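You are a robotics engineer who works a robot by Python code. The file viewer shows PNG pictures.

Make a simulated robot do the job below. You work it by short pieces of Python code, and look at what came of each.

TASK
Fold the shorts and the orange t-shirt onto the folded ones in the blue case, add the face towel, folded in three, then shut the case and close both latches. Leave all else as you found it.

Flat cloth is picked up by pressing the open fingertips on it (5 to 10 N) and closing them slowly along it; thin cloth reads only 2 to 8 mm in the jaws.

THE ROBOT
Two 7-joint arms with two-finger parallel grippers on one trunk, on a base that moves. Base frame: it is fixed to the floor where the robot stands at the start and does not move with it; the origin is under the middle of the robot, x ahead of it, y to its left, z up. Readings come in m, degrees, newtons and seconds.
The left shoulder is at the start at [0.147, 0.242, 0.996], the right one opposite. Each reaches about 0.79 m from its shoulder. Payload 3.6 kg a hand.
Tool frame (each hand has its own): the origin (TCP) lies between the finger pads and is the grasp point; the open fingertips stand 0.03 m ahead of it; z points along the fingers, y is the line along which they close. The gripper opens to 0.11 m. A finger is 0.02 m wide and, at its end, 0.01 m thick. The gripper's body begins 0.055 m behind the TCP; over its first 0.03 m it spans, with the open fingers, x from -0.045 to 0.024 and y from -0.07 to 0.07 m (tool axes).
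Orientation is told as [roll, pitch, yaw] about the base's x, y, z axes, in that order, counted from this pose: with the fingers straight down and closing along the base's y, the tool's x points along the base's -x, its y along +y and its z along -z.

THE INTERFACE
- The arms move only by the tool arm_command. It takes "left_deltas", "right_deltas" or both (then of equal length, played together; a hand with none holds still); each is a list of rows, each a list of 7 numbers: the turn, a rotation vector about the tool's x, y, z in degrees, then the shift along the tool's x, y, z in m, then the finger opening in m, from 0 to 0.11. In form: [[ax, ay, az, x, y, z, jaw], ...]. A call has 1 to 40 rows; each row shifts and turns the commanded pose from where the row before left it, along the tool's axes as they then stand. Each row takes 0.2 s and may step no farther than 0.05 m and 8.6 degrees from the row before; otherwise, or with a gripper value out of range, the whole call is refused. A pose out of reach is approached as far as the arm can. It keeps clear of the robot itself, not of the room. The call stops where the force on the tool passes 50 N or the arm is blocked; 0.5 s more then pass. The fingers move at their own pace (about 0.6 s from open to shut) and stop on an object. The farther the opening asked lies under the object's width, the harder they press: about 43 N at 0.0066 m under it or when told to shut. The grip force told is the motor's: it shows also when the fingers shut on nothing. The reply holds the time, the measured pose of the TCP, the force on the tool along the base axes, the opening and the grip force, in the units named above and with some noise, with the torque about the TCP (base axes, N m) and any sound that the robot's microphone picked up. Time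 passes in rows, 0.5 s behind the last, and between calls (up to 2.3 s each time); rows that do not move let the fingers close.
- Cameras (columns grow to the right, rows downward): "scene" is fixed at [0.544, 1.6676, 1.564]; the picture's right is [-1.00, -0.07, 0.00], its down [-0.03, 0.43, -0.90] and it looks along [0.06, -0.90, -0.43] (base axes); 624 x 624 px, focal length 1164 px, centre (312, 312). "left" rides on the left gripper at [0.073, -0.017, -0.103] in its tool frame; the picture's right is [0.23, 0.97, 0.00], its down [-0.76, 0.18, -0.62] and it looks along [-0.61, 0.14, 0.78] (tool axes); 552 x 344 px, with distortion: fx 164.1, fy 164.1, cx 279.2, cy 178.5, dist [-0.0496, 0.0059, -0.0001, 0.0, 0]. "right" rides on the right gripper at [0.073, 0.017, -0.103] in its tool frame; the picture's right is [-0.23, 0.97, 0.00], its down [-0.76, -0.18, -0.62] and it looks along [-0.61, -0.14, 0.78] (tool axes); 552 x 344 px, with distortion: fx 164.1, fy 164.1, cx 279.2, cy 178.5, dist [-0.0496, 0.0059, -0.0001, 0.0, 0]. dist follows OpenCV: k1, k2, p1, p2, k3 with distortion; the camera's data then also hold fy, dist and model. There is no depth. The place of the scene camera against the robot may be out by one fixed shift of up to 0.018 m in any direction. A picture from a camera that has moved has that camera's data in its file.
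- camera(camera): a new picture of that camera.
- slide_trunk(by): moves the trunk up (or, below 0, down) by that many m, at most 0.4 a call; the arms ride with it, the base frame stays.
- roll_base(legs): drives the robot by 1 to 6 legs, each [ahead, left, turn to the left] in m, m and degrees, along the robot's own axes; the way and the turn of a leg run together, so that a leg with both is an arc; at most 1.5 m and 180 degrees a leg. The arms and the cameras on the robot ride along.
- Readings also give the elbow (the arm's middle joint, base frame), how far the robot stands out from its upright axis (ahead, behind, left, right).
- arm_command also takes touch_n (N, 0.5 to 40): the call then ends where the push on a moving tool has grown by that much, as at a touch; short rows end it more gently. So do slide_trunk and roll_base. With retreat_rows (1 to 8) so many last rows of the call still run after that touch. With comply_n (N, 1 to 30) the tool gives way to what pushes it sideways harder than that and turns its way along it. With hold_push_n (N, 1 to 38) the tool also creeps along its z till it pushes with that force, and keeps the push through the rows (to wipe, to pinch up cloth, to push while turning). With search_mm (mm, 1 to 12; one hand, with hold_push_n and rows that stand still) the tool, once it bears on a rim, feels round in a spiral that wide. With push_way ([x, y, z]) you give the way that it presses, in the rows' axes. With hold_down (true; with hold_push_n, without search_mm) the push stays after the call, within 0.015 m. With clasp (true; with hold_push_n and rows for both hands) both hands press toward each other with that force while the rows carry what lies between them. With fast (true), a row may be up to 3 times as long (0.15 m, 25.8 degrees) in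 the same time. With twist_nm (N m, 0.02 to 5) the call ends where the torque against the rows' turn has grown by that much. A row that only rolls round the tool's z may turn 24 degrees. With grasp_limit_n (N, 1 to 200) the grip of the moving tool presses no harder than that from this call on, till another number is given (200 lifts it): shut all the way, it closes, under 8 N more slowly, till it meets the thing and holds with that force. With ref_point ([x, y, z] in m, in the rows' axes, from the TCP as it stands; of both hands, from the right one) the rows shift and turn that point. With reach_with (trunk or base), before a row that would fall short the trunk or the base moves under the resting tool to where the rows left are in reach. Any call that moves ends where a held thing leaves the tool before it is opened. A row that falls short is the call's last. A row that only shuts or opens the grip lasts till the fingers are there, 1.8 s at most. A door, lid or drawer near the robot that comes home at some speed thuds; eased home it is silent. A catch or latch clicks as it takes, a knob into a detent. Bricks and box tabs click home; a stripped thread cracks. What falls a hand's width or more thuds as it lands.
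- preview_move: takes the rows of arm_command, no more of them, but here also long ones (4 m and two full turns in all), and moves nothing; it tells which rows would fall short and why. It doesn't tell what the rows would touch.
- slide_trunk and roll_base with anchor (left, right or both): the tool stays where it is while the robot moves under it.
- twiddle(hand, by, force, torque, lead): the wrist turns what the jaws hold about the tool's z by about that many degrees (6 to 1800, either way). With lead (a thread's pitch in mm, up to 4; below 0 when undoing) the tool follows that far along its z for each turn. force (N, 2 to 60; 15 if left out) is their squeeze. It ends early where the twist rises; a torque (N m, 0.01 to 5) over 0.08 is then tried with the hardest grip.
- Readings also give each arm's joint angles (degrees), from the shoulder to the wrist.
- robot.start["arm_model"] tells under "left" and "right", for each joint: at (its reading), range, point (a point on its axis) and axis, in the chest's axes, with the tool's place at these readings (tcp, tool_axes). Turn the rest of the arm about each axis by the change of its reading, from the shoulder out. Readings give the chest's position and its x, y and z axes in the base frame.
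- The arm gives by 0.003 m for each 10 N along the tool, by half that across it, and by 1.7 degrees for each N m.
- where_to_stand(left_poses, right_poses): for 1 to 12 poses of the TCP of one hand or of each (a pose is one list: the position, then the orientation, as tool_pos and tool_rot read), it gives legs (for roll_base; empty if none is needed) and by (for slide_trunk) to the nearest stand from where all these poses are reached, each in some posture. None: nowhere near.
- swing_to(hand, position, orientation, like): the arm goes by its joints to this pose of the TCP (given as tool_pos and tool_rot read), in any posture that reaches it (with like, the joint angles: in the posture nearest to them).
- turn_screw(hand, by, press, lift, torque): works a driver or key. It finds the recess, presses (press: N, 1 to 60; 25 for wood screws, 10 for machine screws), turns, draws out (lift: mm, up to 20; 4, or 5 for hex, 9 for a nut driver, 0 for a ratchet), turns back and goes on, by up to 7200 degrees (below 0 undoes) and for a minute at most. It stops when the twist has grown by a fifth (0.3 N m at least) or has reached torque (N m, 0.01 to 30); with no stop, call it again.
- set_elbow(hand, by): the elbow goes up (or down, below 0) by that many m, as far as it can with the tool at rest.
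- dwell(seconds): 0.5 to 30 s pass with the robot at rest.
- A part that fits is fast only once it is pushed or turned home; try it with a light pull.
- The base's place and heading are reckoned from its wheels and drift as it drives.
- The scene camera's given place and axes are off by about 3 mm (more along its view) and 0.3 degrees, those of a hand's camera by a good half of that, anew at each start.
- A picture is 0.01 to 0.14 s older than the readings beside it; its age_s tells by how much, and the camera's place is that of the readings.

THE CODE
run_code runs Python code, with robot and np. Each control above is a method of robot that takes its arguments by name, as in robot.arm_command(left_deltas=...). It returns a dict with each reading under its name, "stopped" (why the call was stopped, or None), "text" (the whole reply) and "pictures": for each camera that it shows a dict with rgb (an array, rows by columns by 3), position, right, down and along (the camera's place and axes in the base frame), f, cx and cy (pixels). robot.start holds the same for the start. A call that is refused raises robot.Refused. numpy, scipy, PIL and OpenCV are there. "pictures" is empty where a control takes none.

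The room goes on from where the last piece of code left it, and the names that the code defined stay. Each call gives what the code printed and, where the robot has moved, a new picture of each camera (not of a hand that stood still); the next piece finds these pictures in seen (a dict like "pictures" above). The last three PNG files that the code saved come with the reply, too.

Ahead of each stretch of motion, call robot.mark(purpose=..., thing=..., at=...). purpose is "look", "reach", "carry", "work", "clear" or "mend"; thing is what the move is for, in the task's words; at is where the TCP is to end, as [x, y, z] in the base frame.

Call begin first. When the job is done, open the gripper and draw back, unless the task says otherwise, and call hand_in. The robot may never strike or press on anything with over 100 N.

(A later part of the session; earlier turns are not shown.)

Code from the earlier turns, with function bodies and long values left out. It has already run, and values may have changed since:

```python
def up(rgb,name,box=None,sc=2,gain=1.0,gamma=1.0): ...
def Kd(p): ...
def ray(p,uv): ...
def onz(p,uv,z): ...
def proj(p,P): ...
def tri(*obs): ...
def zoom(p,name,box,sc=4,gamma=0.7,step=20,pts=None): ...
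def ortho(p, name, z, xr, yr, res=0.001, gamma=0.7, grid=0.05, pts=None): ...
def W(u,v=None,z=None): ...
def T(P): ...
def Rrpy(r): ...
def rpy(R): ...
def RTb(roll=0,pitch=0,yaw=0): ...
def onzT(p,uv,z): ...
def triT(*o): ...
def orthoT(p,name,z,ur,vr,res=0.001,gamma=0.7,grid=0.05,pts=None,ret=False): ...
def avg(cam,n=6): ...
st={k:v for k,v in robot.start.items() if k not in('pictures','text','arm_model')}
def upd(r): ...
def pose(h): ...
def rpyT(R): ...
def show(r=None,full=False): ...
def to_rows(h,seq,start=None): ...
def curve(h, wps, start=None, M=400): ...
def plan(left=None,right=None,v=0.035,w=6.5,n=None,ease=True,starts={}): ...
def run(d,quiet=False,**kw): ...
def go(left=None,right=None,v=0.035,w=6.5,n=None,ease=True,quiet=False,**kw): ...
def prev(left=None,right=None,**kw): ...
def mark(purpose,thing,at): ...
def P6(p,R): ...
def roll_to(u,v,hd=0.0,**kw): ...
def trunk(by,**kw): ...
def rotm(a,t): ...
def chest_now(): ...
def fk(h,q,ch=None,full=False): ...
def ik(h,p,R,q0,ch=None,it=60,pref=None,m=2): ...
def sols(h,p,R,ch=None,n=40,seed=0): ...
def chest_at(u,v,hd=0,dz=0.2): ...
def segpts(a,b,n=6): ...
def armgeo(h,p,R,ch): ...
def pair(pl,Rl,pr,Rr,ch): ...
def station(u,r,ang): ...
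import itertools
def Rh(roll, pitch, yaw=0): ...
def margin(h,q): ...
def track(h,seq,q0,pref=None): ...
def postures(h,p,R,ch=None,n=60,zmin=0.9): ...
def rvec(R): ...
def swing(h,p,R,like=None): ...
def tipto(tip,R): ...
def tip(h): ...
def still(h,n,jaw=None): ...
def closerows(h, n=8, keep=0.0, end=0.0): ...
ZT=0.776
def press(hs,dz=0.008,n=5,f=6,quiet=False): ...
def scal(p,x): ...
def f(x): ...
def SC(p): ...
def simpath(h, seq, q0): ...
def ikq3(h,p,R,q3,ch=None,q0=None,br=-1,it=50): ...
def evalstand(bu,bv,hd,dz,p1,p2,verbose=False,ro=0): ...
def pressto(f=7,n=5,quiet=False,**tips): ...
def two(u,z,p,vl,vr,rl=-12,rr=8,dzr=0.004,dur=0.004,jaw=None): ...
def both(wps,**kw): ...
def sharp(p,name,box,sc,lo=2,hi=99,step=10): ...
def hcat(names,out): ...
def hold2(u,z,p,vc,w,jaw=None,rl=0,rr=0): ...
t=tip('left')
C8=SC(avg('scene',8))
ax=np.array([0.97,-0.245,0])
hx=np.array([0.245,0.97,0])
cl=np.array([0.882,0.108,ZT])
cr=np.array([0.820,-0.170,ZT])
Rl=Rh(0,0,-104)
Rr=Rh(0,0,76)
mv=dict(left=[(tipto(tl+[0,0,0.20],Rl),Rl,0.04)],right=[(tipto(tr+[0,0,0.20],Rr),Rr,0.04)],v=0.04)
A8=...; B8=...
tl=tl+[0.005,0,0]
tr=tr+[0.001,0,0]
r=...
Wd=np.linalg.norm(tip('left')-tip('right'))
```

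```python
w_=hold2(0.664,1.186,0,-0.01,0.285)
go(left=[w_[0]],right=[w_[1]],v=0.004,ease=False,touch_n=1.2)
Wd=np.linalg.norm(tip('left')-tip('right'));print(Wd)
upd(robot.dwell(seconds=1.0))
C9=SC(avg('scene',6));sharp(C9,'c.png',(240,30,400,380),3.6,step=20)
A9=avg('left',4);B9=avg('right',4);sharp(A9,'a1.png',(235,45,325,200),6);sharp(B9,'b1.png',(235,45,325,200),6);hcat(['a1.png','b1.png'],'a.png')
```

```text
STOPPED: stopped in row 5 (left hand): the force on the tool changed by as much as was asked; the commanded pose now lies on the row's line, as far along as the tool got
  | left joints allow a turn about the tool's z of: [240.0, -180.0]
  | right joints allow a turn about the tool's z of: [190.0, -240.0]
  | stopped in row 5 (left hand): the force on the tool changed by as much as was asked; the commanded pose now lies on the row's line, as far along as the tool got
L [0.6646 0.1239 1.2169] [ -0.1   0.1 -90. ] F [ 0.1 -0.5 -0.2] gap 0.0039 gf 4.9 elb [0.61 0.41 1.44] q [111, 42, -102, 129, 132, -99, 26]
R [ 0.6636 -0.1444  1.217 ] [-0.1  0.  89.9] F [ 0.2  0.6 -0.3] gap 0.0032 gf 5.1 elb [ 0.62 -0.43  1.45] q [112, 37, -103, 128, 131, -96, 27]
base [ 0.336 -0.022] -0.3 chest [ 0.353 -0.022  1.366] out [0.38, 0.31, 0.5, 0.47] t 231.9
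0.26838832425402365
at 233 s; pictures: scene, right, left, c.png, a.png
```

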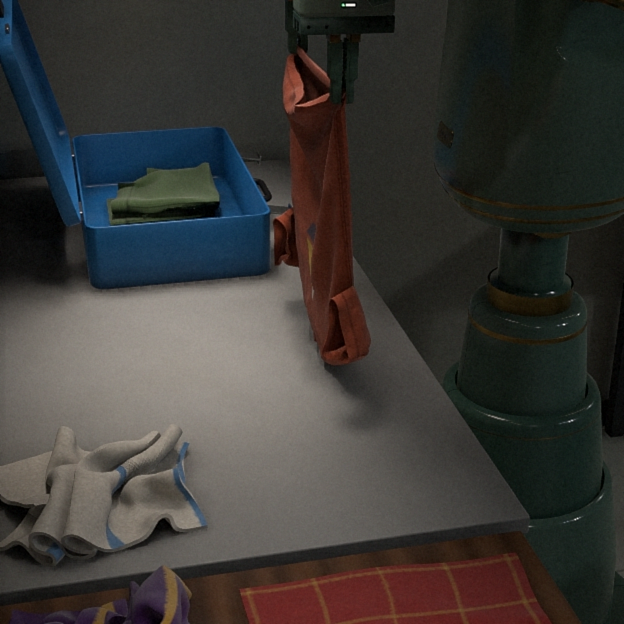

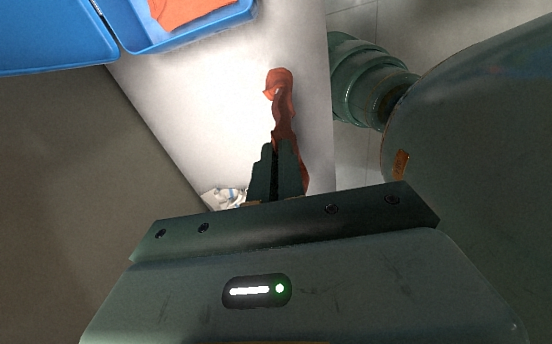

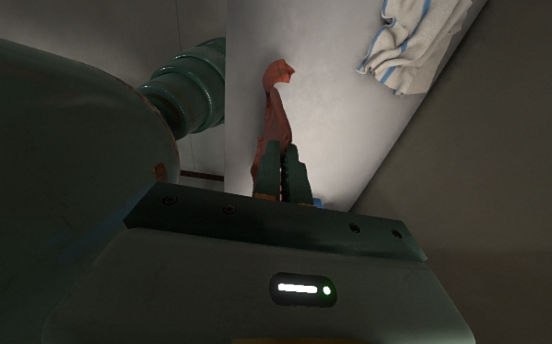

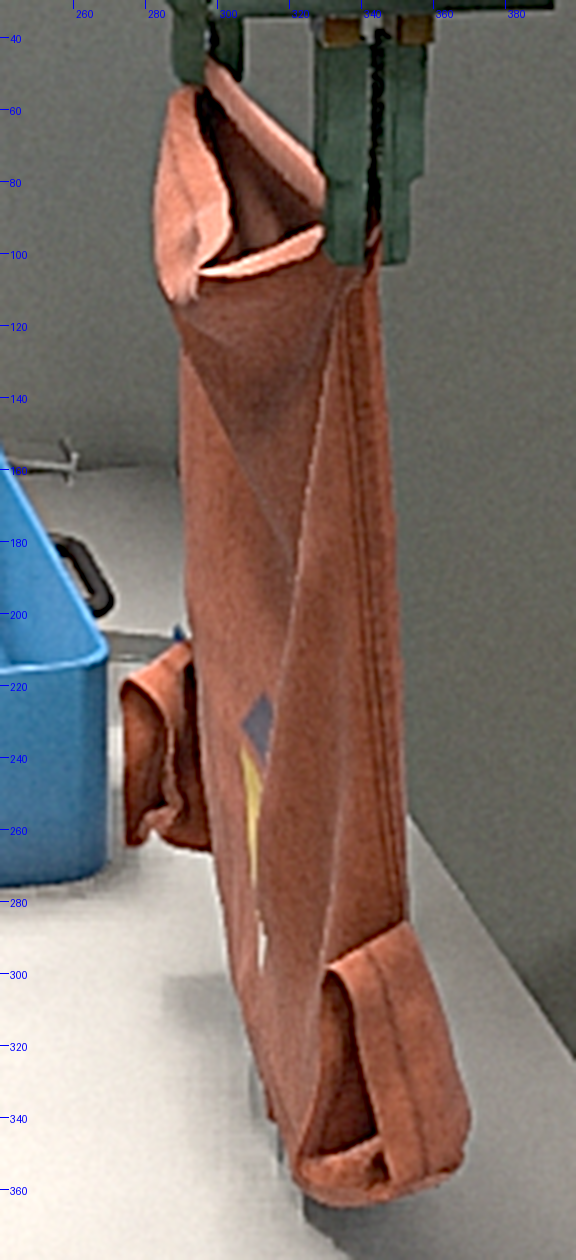

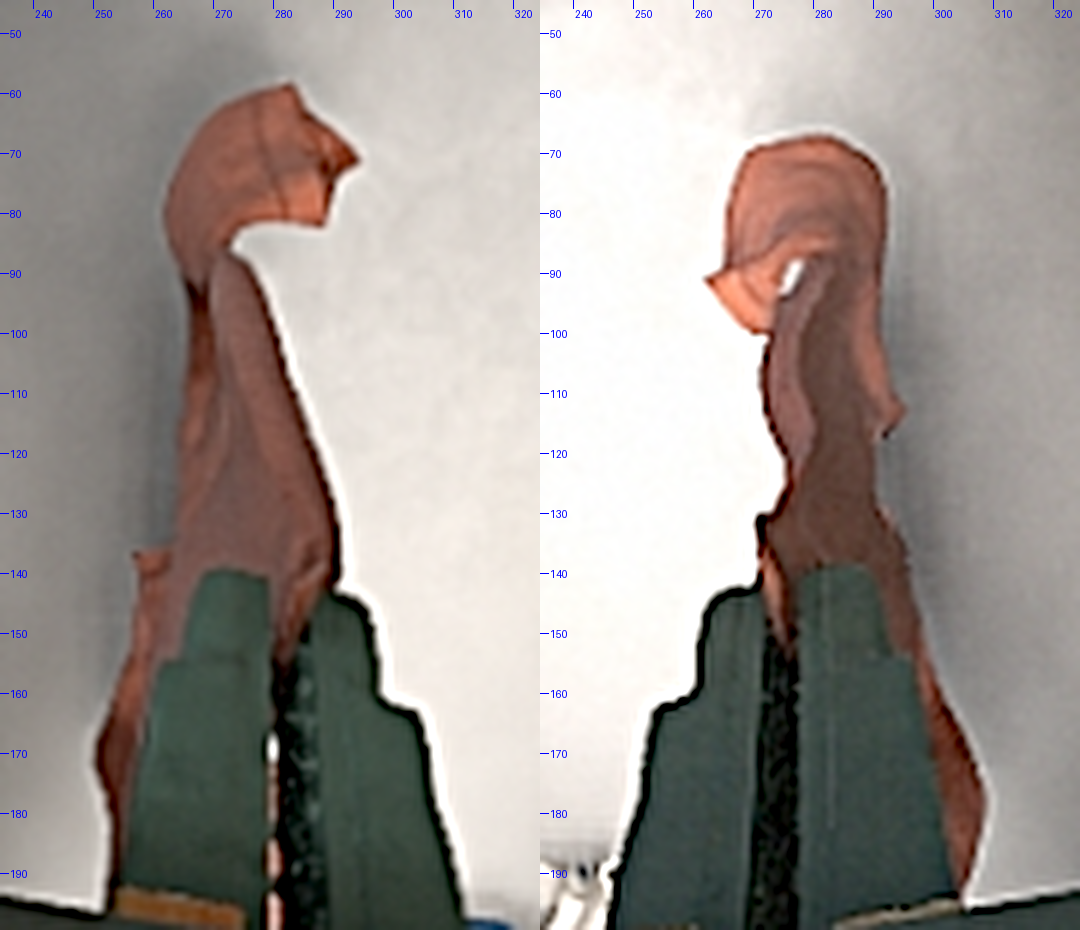

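```python
Wd=0.267;vc=-0.01
mark('work','the orange t-shirt',[0.99,vc,0.83])
both([hold2(0.625,1.18,0,vc,Wd),hold2(0.63,1.135,0,vc,Wd),hold2(0.70,1.118,0,vc,Wd),hold2(0.77,1.09,-8,vc,Wd)],v=0.025,quiet=True)
C9=SC(avg('scene',2));sharp(C9,'c.png',(180,100,420,400),3.6,step=20)
A9=avg('left',2);B9=avg('right',2);sharp(A9,'a1.png',(190,30,325,200),5);sharp(B9,'b1.png',(235,30,370,200),5);hcat(['a1.png','b1.png'],'a.png')
```

```text
12 rows: every row is in reach
at 237 s; pictures: scene, right, left, c.png, a.png
```

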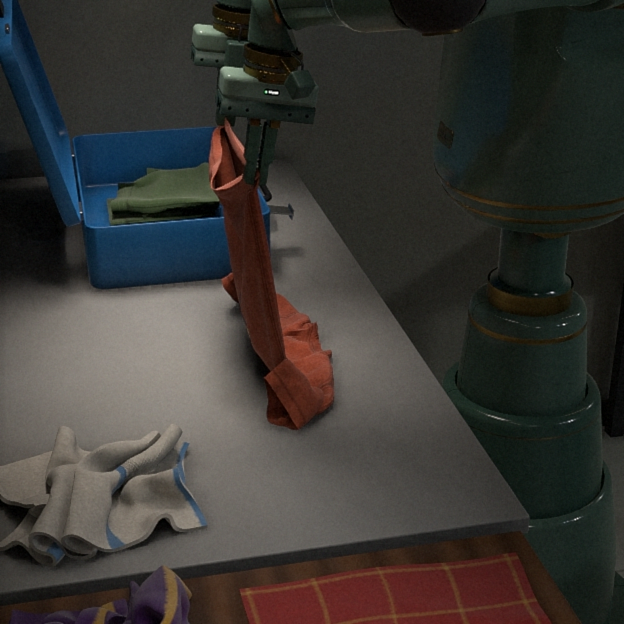

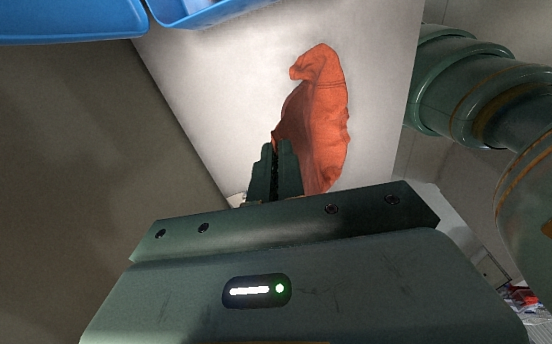

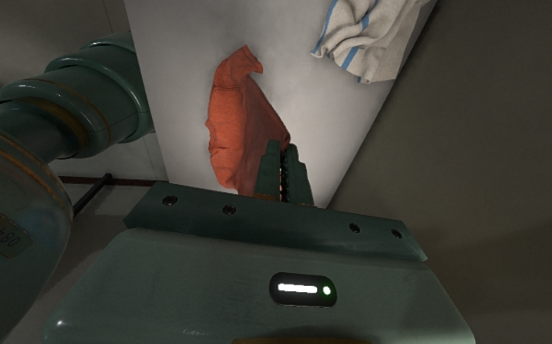

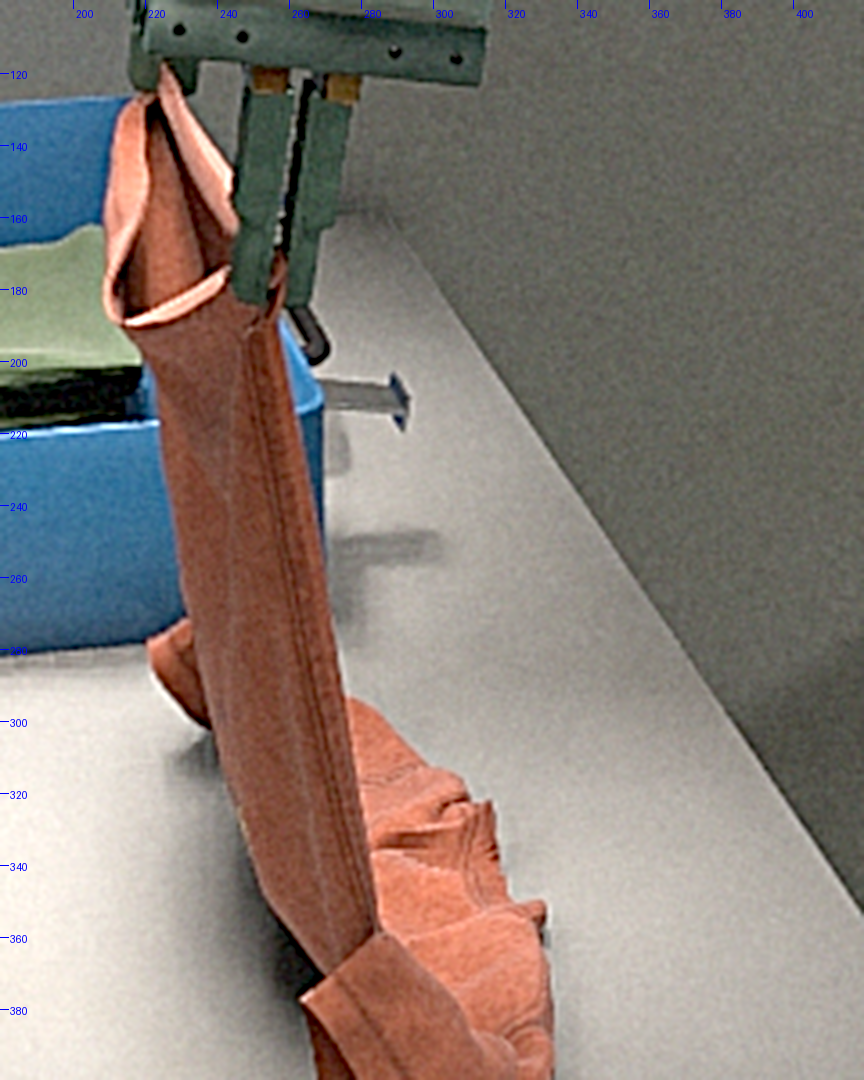

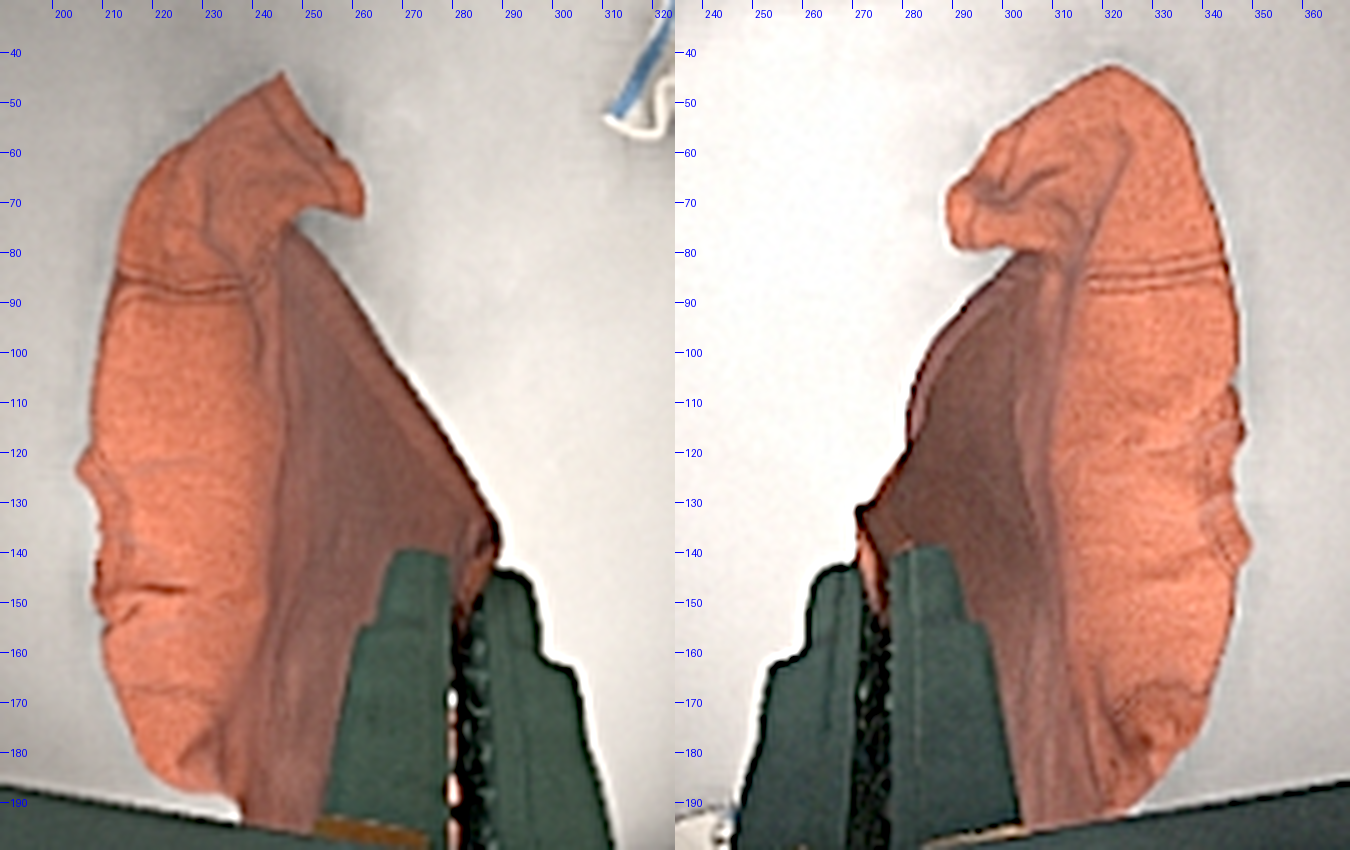

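```python
both([hold2(0.875,0.98,-18,vc,Wd)],v=0.03,quiet=True)
r=upd(robot.slide_trunk(by=-0.22,anchor='both'));show(r)
both([hold2(0.965,0.868,-18,vc,Wd),hold2(1.012,0.80,-15,vc,Wd)],v=0.025)
```

```text
7 rows: every row is in reach
L [0.866  0.1234 1.0097] [ 18.4   0.  -90.1] F [-0.2 -0.1 -0.5] gap 0.0039 gf 5.1 elb [0.69 0.39 1.19] q [112, 38, -96, 110, 112, -99, 13]
R [ 0.8656 -0.1436  1.0097] [-18.    0.1  89.8] F [0.2 0.6 0.4] gap 0.0032 gf 4.9 elb [ 0.7  -0.41  1.2 ] q [114, 33, -98, 107, 113, -98, 15]
base [ 0.336 -0.022] -0.3 chest [ 0.407 -0.022  1.146] out [0.56, 0.31, 0.47, 0.45] t 243.6
12 rows: every row is in reach
  | left joints allow a turn about the tool's z of: [150.0, -190.0]
  | right joints allow a turn about the tool's z of: [190.0, -150.0]
L [1.004  0.124  0.8274] [ 14.7  -0.1 -89.8] F [-0.1  0.   0. ] gap 0.0039 gf 5.0 elb [0.72 0.29 1.07] q [88, 18, -92, 58, 95, -80, -23]
R [ 1.0048 -0.1426  0.8283] [-15.1  -0.1  90.1] F [-0.   0.3  0.4] gap 0.0032 gf 5.4 elb [ 0.73 -0.31  1.08] q [89, 14, -94, 56, 96, -79, -22]
base [ 0.336 -0.022] -0.3 chest [ 0.407 -0.022  1.146] out [0.71, 0.31, 0.38, 0.35] t 247.1
at 247 s; pictures: scene, right, left
```

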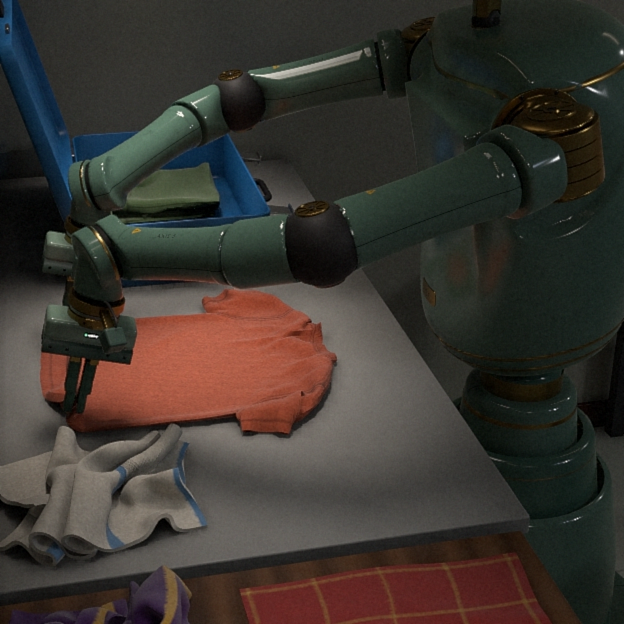

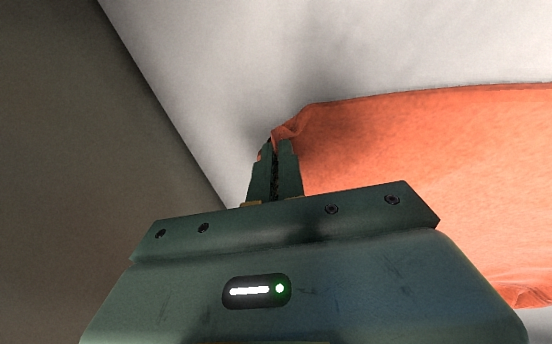

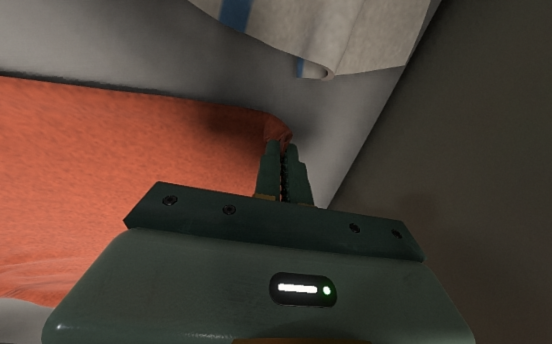

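```python
mark('clear','the orange t-shirt',[0.78,vc,1.03])
both([hold2(1.014,0.793,-12,vc,Wd,0.0),hold2(1.03,0.795,-12,vc,Wd,0.045),hold2(1.04,0.815,-16,vc,Wd,0.045),hold2(0.98,0.90,-15,vc,Wd+0.03,0.06),hold2(0.80,1.0,0,vc,0.36,0.11)],v=0.03)
A8=avg('left',8);B8=avg('right',8);C8=SC(avg('scene',8))
orthoT(A8,'ol.png',ZT+0.008,(0.6,1.1),(-0.3,0.3),res=0.0005,gamma=0.6)
orthoT(B8,'o.png',ZT+0.008,(0.6,1.1),(-0.3,0.3),res=0.0005,gamma=1.0)
sharp(C8,'c.png',(20,275,360,450),4,step=20)
```

```text
15 rows: every row is in reach
  | left joints allow a turn about the tool's z of: [220.0, -190.0]
  | right joints allow a turn about the tool's z of: [190.0, -220.0]
L [0.7993 0.17   1.0299] [  0.2   0.1 -90.2] F [ 0.3 -0.4 -0.2] gap 0.1076 gf 0.0 elb [0.66 0.42 1.21] q [118, 46, -97, 112, 139, -110, 12]
R [ 0.8001 -0.1906  1.0304] [-0.1 -0.  90.1] F [0.2 0.4 0. ] gap 0.1099 gf 0.0 elb [ 0.67 -0.45  1.22] q [119, 41, -98, 111, 139, -108, 13]
base [ 0.336 -0.022] -0.3 chest [ 0.407 -0.022  1.146] out [0.53, 0.31, 0.51, 0.49] t 250.5
at 250 s; pictures: scene, right, left, ol.png, o.png, c.png
```

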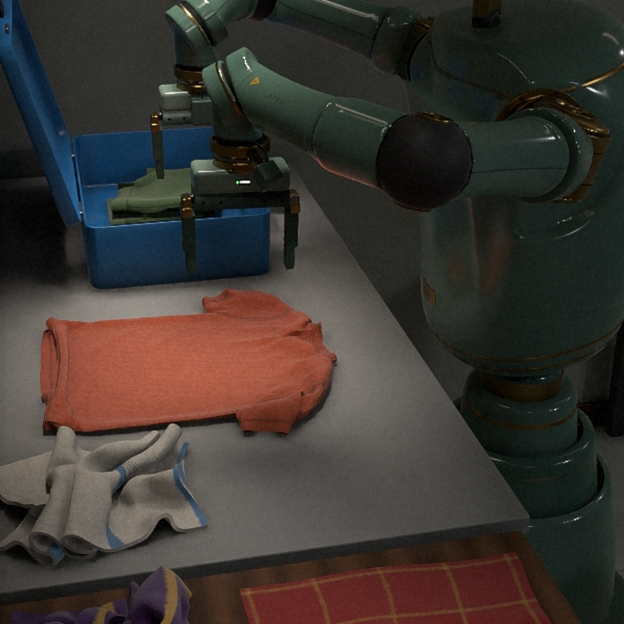

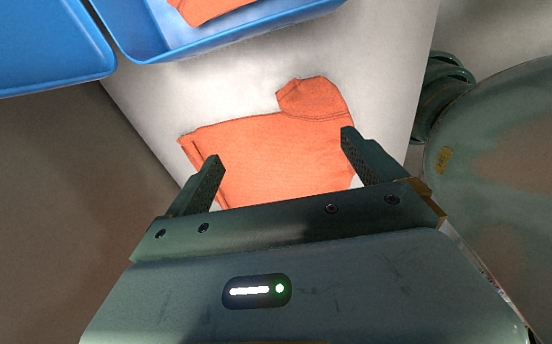

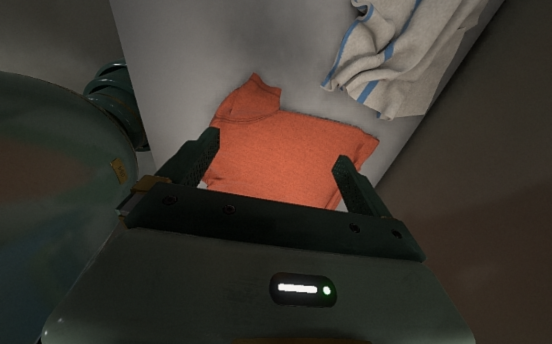

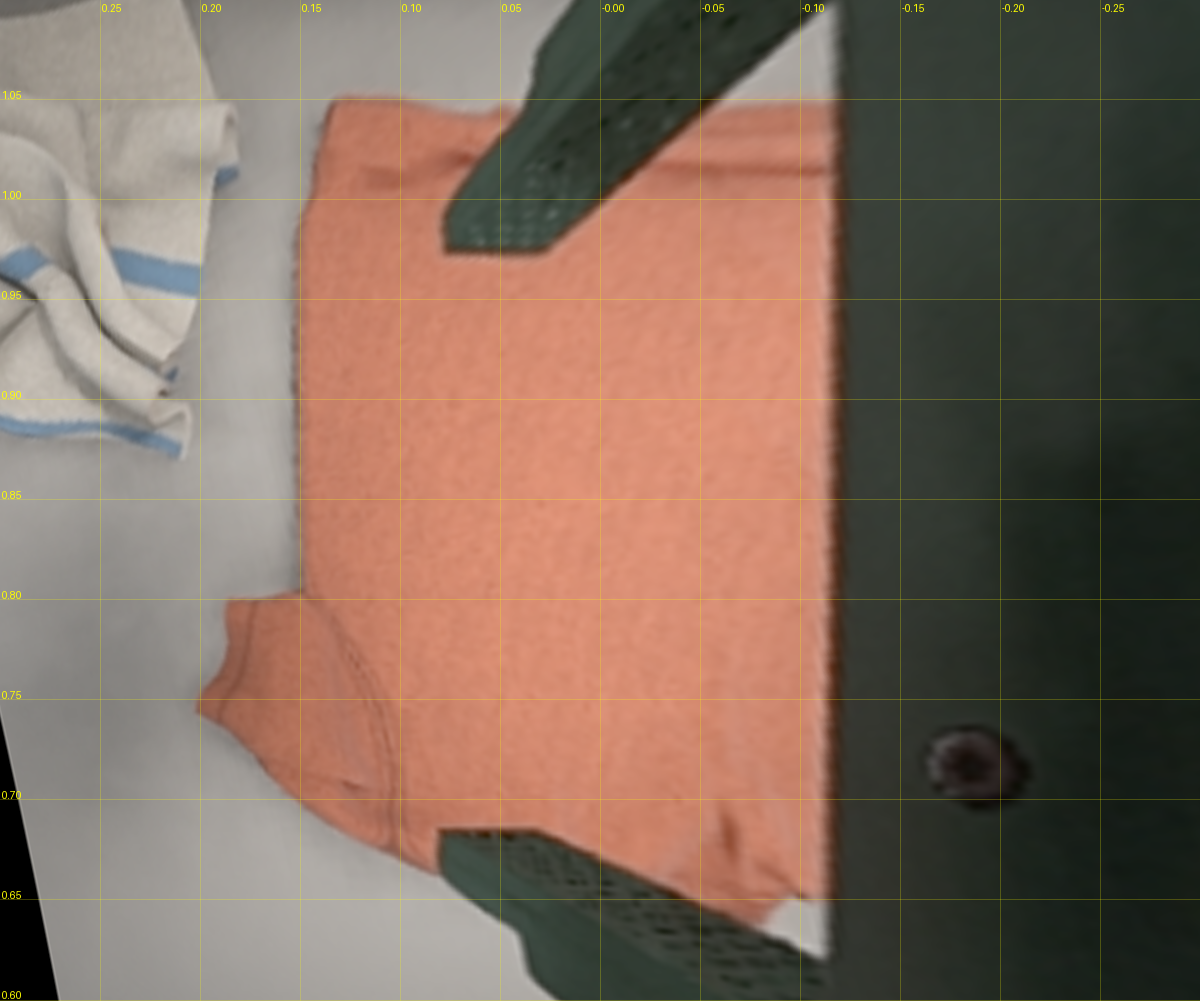

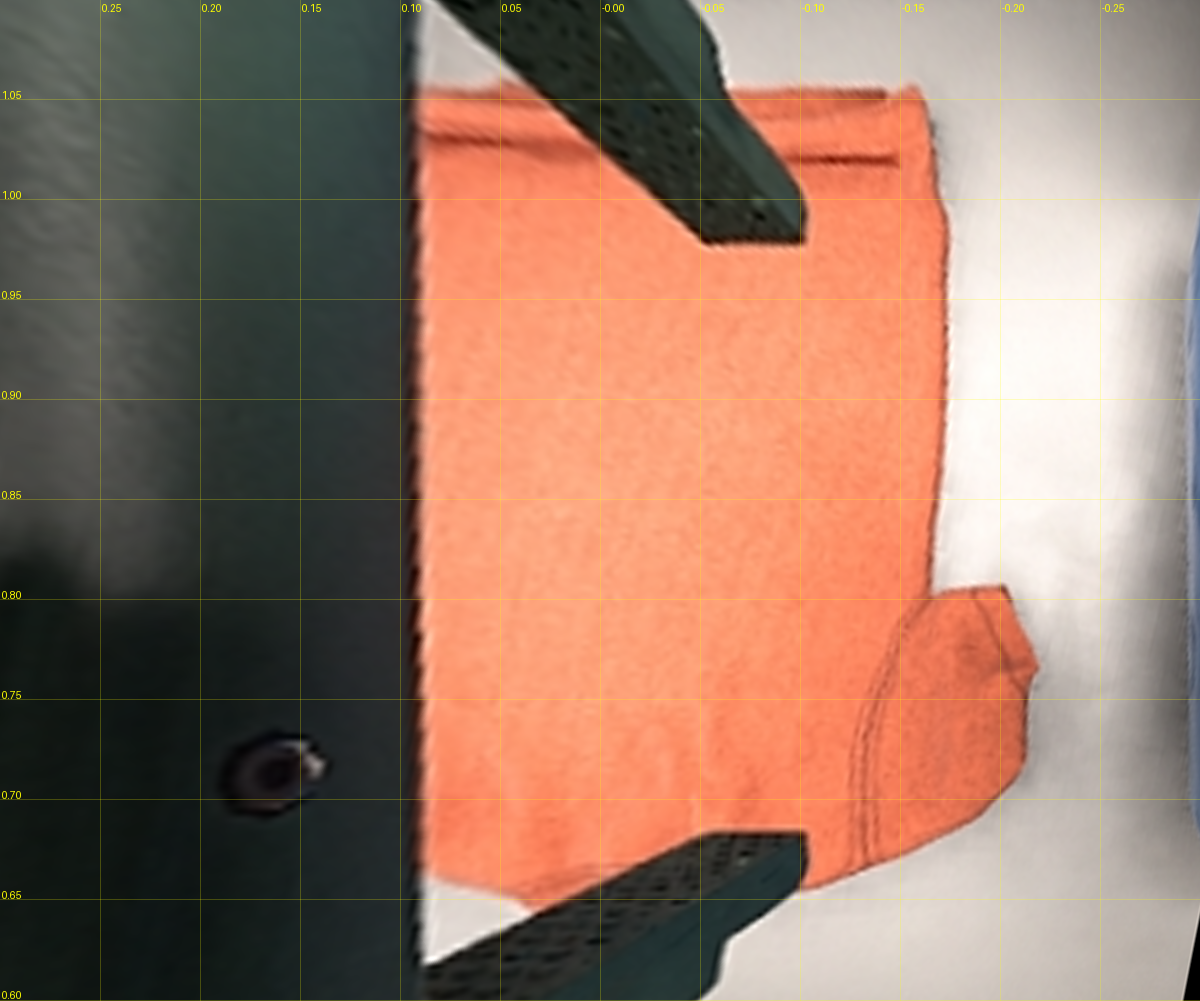

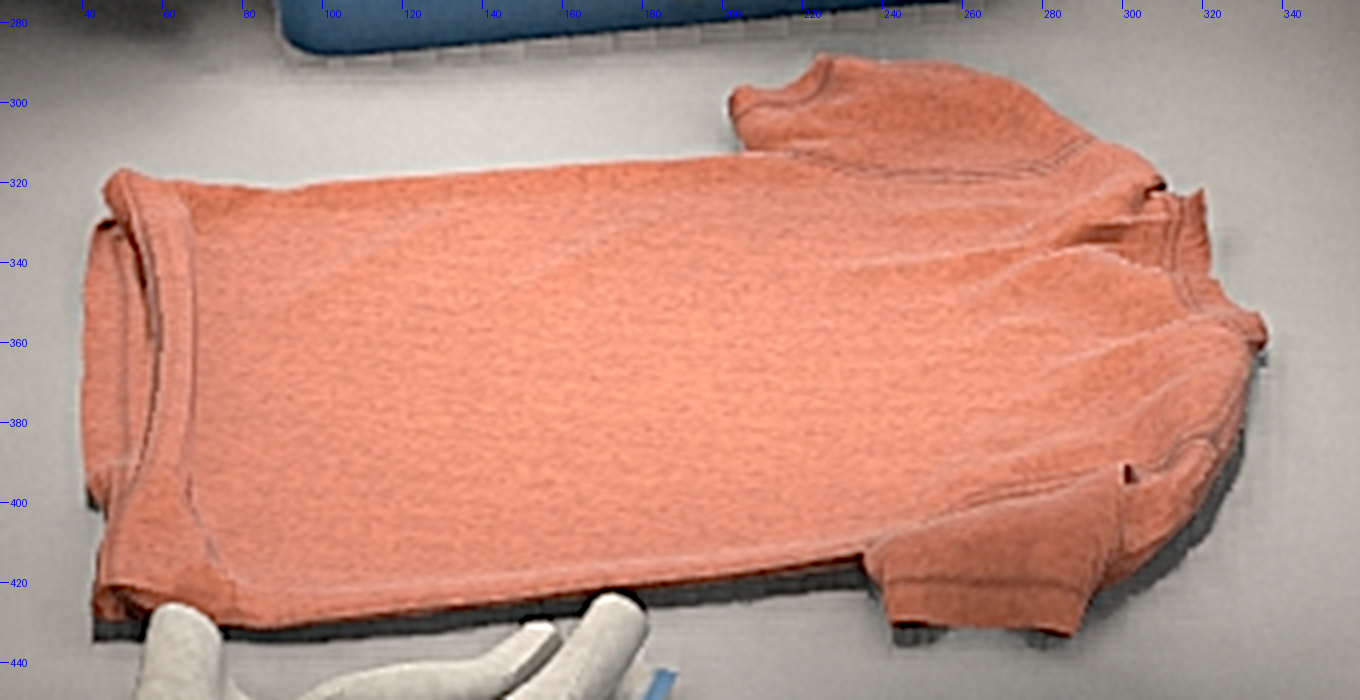

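```python
zz=ZT+0.002
def tp(u,v,R,z=None): return tipto([u,v,zz if z is None else z],R)
for side,(n0,n1,f0,f1) in dict(left=(0.18,-0.02,0.135,0.02),right=(-0.20,0.0,-0.157,-0.04)).items():
    res=[]
    for bu,bv,hd,dz in itertools.product((0.30,0.34,0.38),(-0.1,-0.17,-0.24,-0.31,-0.38),(30,40,50,60),(0.13,0.2)):
        if dz<0.15 and bu>0.345: continue
        ch=chest_at(bu,bv,hd,dz)
        for pn,pf in((0,-15),(0,-25),(-15,-25),(-15,-35)):
            Rn=Rh(0,pn);Rf=Rh(0,pf)
            m=min(pair(tp(0.765,a,Rn),Rn,tp(1.02,b,Rf),Rf,ch)[0] for a,b in((n0,f0),(n1,f1)))
            res.append((round(float(m),3),bu,bv,hd,dz,pn,pf))
    print(side)
    for r in sorted(res,reverse=True)[:10]: print('  ',r)
```

```text
left
   (0.068, 0.34, -0.1, 30, 0.13, -15, -35)
   (0.058, 0.34, -0.17, 40, 0.13, -15, -35)
   (0.046, 0.34, -0.1, 30, 0.13, -15, -25)
   (0.04, 0.34, -0.24, 50, 0.13, -15, -35)
   (0.036, 0.34, -0.17, 40, 0.13, -15, -25)
   (0.032, 0.3, -0.1, 30, 0.13, -15, -35)
   (0.031, 0.38, -0.1, 30, 0.2, -15, -35)
   (-1.0, 0.38, -0.1, 60, 0.2, 0, -15)
   (-1.0, 0.38, -0.1, 60, 0.2, 0, -25)
   (-1.0, 0.38, -0.1, 60, 0.2, -15, -25)
right
   (0.068, 0.38, -0.24, 30, 0.2, -15, -35)
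   (0.053, 0.38, -0.31, 40, 0.2, -15, -35)
   (0.048, 0.38, -0.24, 30, 0.2, -15, -25)
   (0.037, 0.38, -0.31, 40, 0.2, -15, -25)
   (0.034, 0.38, -0.38, 50, 0.2, -15, -35)
   (0.032, 0.34, -0.31, 30, 0.13, -15, -35)
   (-1.0, 0.38, -0.1, 60, 0.2, 0, -15)
   (-1.0, 0.38, -0.1, 60, 0.2, 0, -25)
   (-1.0, 0.38, -0.1, 60, 0.2, -15, -25)
   (-1.0, 0.38, -0.1, 60, 0.2, -15, -35)
at 250 s; pictures: none, as the robot has not moved
```

```python
mark('reach','the orange t-shirt',[1.0,0.135,0.83])
roll_to(0.342,-0.125,33)
Rn=Rh(0,-12,0);Rf=Rh(0,-28,180)
mv=dict(left=[(tp(0.70,0.24,Rh(0,-5,-25),0.96),Rh(0,-5,-25),0.06),(tp(0.768,0.18,Rn,0.84),Rn,0.04)],right=[(tp(0.93,0.07,Rh(0,-18,155),0.95),Rh(0,-18,155),0.06),(tp(1.015,0.135,Rf,0.84),Rf,0.04)],v=0.035,w=7.5)
r=prev(**mv)
if 'fall short' not in r['text']:
    go(**mv)
    A8=avg('left',4);B8=avg('right',4)
    orthoT(A8,'o1.png',ZT+0.006,(0.66,0.86),(0.04,0.24),res=0.0003,gamma=0.6,grid=0.02)
    orthoT(B8,'o2.png',ZT+0.006,(0.88,1.08),(0.02,0.22),res=0.0003,gamma=1.0,grid=0.02);hcat(['o1.png','o2.png'],'o.png')
```

```text
L [0.6302 0.2863 1.0295] [  0.1   0.1 -57.5] F [ 0.2 -0.1  0. ] gap 0.1076 gf 0.0 elb [0.37 0.42 1.21] q [118, 46, -97, 112, 139, -110, 12]
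R [ 0.8248 -0.017   1.0297] [  0.    0.  122.8] F [-0.   0.2  0.1] gap 0.1099 gf 0.0 elb [ 0.85 -0.3   1.22] q [119, 41, -98, 111, 139, -108, 13]
base [ 0.346 -0.12 ] 32.7 chest [ 0.403 -0.086  1.146] out [0.53, 0.33, 0.51, 0.49] t 252.6
12 rows: every row is in reach
  | left joints allow a turn about the tool's z of: [240.0, -120.0]
  | right joints allow a turn about the tool's z of: [240.0, -100.0]
L [0.7618 0.1795 0.8693] [ -0.  -12.    0.1] F [-0.1 -0.1  0.1] gap 0.0416 gf 0.0 elb [0.51 0.35 1.14] q [101, 19, -106, 96, 101, -77, 70]
R [1.0013 0.135  0.8663] [  0.2  27.8 179.9] F [-0.1  0.4  0.2] gap 0.0409 gf 0.0 elb [ 0.82 -0.13  1.08] q [90, 9, -92, 53, 82, -91, -70]
base [ 0.346 -0.12 ] 32.7 chest [ 0.403 -0.087  1.146] out [0.73, 0.33, 0.38, 0.33] t 255.6
at 256 s; pictures: scene, right, left, o.png
```

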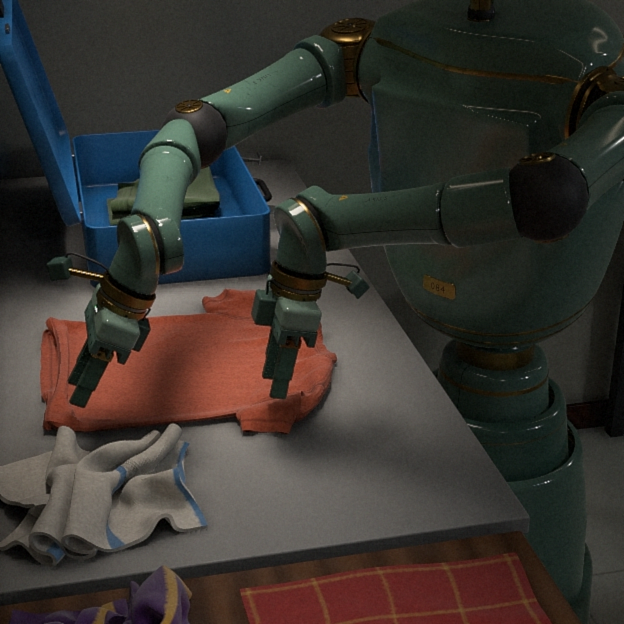

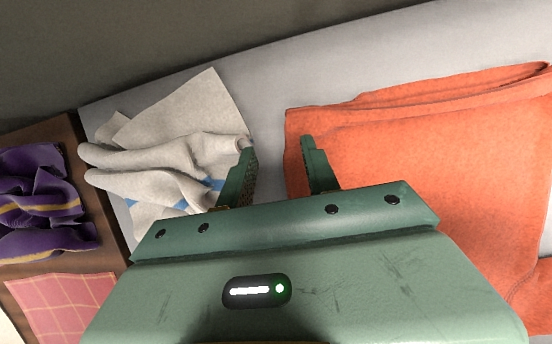

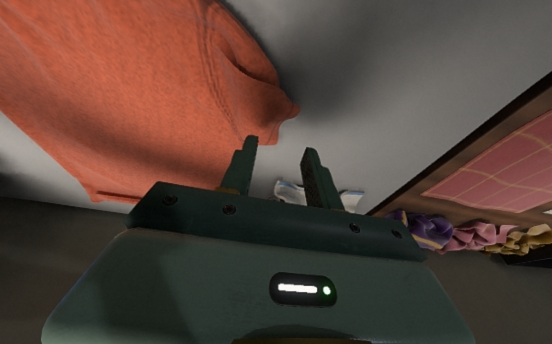

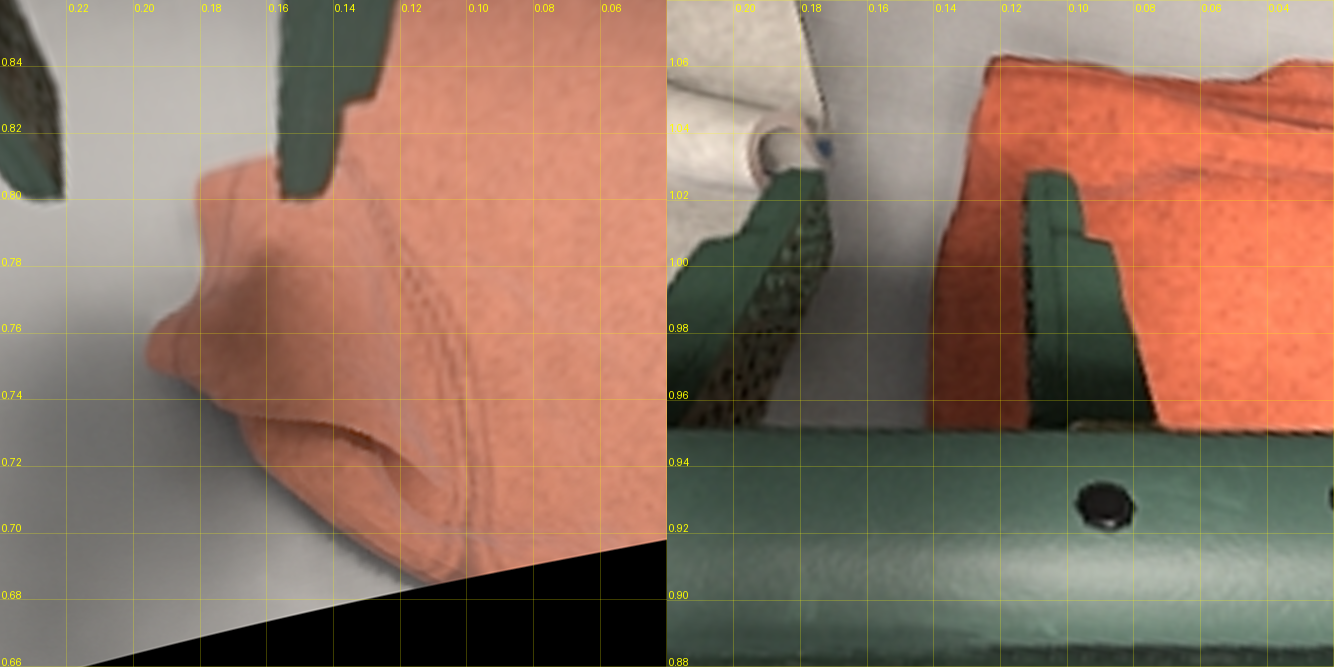

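```python
go(left=[(tp(0.754,0.183,Rn,ZT+0.016),Rn,0.044)],right=[(tp(1.030,0.127,Rf,ZT+0.020),Rf,0.04)],v=0.02,quiet=True)
press(['left','right'],0.008,4,6,quiet=True)
mark('work','the orange t-shirt',[0.75,-0.02,0.82])
# left yaw 0: inner finger is -y; right yaw 180: inner finger is +y
r=run({'left_deltas':closerows('left',8,-0.85)+still('left',1,0.0),'right_deltas':closerows('right',8,0.85)+still('right',1,0.0)},hold_push_n=6)
print(tip('left'),tip('right'))
if st['left_finger_gap']>0.001 and st['right_finger_gap']>0.001:
    ul,ur=tip('left')[0],tip('right')[0]
    mv=dict(left=[(tp(ul,0.145,Rn,ZT+0.05),Rn),(tp(ul,0.07,Rn,ZT+0.088),Rn),(tp(ul,0.0,Rn,ZT+0.06),Rn),(tp(ul,-0.022,Rn,ZT+0.02),Rn)],
            right=[(tp(ur,0.104,Rf,ZT+0.03),Rf),(tp(ur,0.07,Rf,ZT+0.045),Rf),(tp(ur,0.045,Rf,ZT+0.036),Rf),(tp(ur,0.036,Rf,ZT+0.022),Rf)],v=0.02)
    r=prev(**mv)
    if 'fall short' not in r['text']: go(**mv)
C8=SC(avg('scene',4));sharp(C8,'c.png',(20,275,360,450),4,step=20)
```

```text
tips [array([0.7567, 0.1829, 0.7799]), array([1.0376, 0.1272, 0.7851])]
  | left joints allow a turn about the tool's z of: [240.0, -100.0]
  | right joints allow a turn about the tool's z of: [260.0, -90.0]
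L [0.7504 0.1654 0.8092] [ -0.1 -12.2   0.1] F [0.4 1.3 6.2] gap 0.0048 gf 8.1 elb [0.51 0.35 1.1 ] q [94, 17, -109, 95, 91, -73, 73]
R [1.0236 0.1118 0.8115] [  -0.6   28.3 -179.8] F [-0.   2.1  6.3] gap 0.0023 gf 43.1 elb [ 0.82 -0.14  1.05] q [84, 11, -92, 48, 76, -80, -77]
base [ 0.346 -0.12 ] 32.7 chest [ 0.402 -0.087  1.146] out [0.72, 0.33, 0.38, 0.33] t 261.3
[0.75678573 0.1654082  0.77987757] [1.0378446  0.1122026  0.78508713]
15 rows: every row is in reach
  | left joints allow a turn about the tool's z of: [260.0, -80.0]
  | right joints allow a turn about the tool's z of: [250.0, -100.0]
L [ 0.7508 -0.023   0.8222] [  0.1 -11.8  -0.2] F [ 0.5 -0.1  0.7] gap 0.0046 gf 6.9 elb [0.59 0.22 1.11] q [96, -10, -110, 89, 96, -79, 96]
R [1.0242 0.0352 0.8224] [   0.5   28.  -179.8] F [-0.4  0.7  0.2] gap 0.0023 gf 43.0 elb [ 0.85 -0.23  1.06] q [85, 27, -92, 71, 76, -87, -69]
base [ 0.346 -0.12 ] 32.7 chest [ 0.403 -0.087  1.146] out [0.68, 0.33, 0.3, 0.42] t 264.7
at 265 s; pictures: scene, right, left, c.png
```

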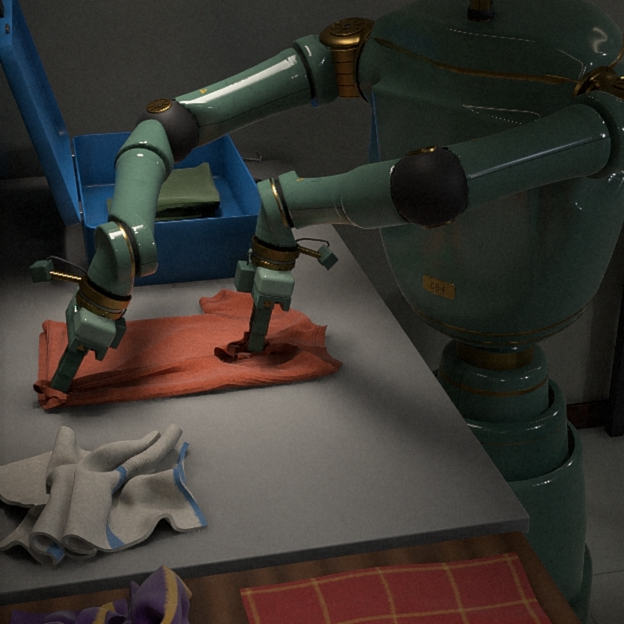

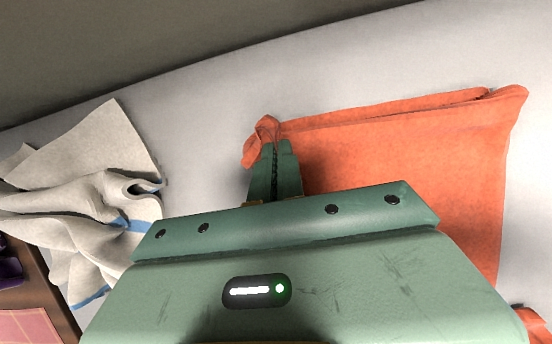

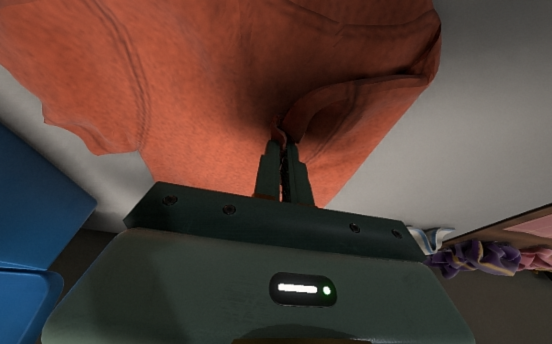

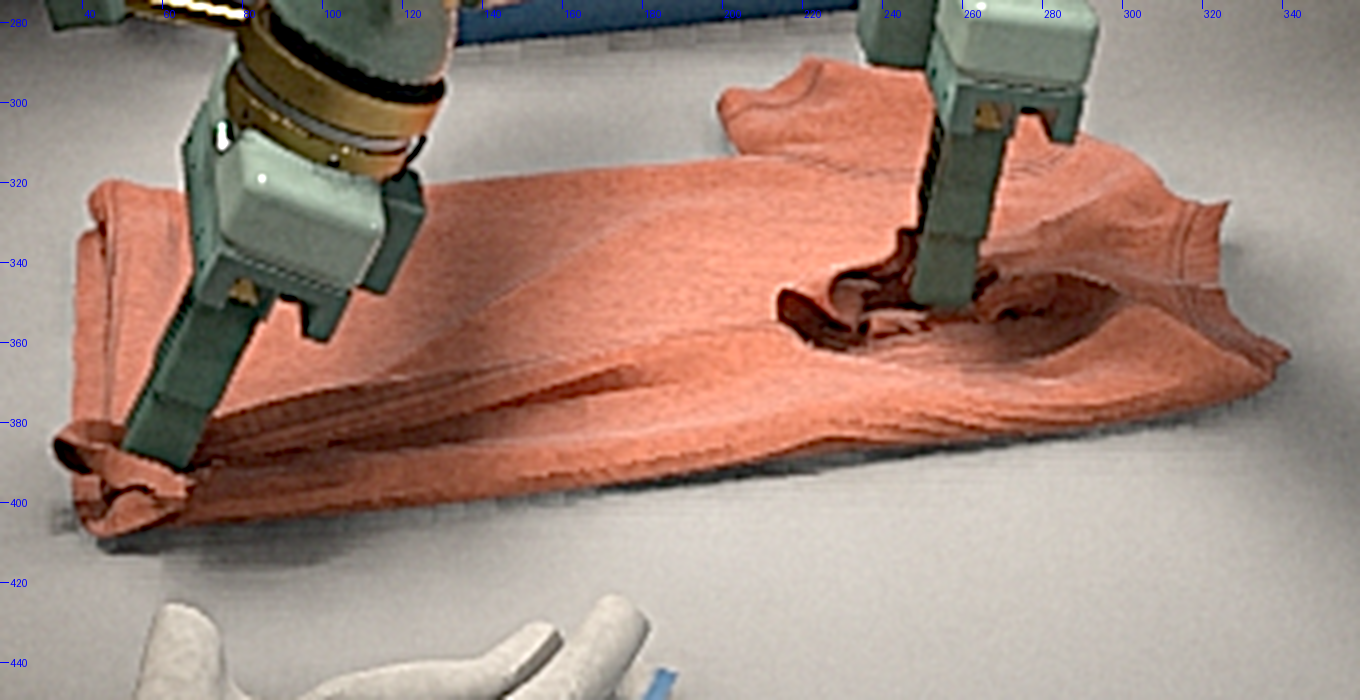

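```python
ul,ur=tip('left')[0],tip('right')[0]
mark('clear','the orange t-shirt',[0.75,-0.08,0.93])
mv=dict(left=[(tp(ul,-0.040,Rn,ZT+0.018),Rn,0.04),(tp(ul,-0.07,Rn,ZT+0.020),Rn,0.04),(tp(ul,-0.085,Rn,ZT+0.05),Rn,0.04),(tp(ul,-0.075,Rn,ZT+0.13),Rn,0.044)],
        right=[(tp(ur+0.004,0.020,Rf,ZT+0.021),Rf,0.04),(tp(ur+0.014,-0.015,Rf,ZT+0.021),Rf,0.04),(tp(ur+0.014,-0.035,Rf,ZT+0.05),Rf,0.04),(tp(ur-0.01,-0.02,Rf,ZT+0.13),Rf,0.04)],v=0.018)
r=prev(**mv)
if 'fall short' not in r['text']: go(**mv)
C8=SC(avg('scene',4));sharp(C8,'c.png',(20,275,360,450),4,step=20)
A8=avg('left',4);B8=avg('right',4)
orthoT(A8,'o1.png',ZT+0.01,(0.62,1.1),(-0.25,0.15),res=0.0006,gamma=0.6)
orthoT(B8,'o2.png',ZT+0.01,(0.62,1.1),(-0.25,0.15),res=0.0006,gamma=1.0);hcat(['o1.png','o2.png'],'o.png')
```

```text
12 rows: every row is in reach
  | left joints allow a turn about the tool's z of: [290.0, -80.0]
  | right joints allow a turn about the tool's z of: [230.0, -110.0]
L [ 0.7501 -0.0746  0.9355] [ -0.2 -12.1  -0.1] F [-0.1 -0.1  0. ] gap 0.0426 gf 0.0 elb [0.59 0.19 1.18] q [109, -16, -100, 90, 112, -89, 101]
R [ 1.0139 -0.0208  0.9318] [  0.   28.  179.9] F [0.1 0.5 0. ] gap 0.0405 gf 0.1 elb [ 0.86 -0.3   1.12] q [96, 42, -90, 92, 89, -101, -63]
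base [ 0.346 -0.12 ] 32.7 chest [ 0.403 -0.087  1.146] out [0.66, 0.33, 0.31, 0.49] t 267.6
at 268 s; pictures: scene, right, left, c.png, o.png
```

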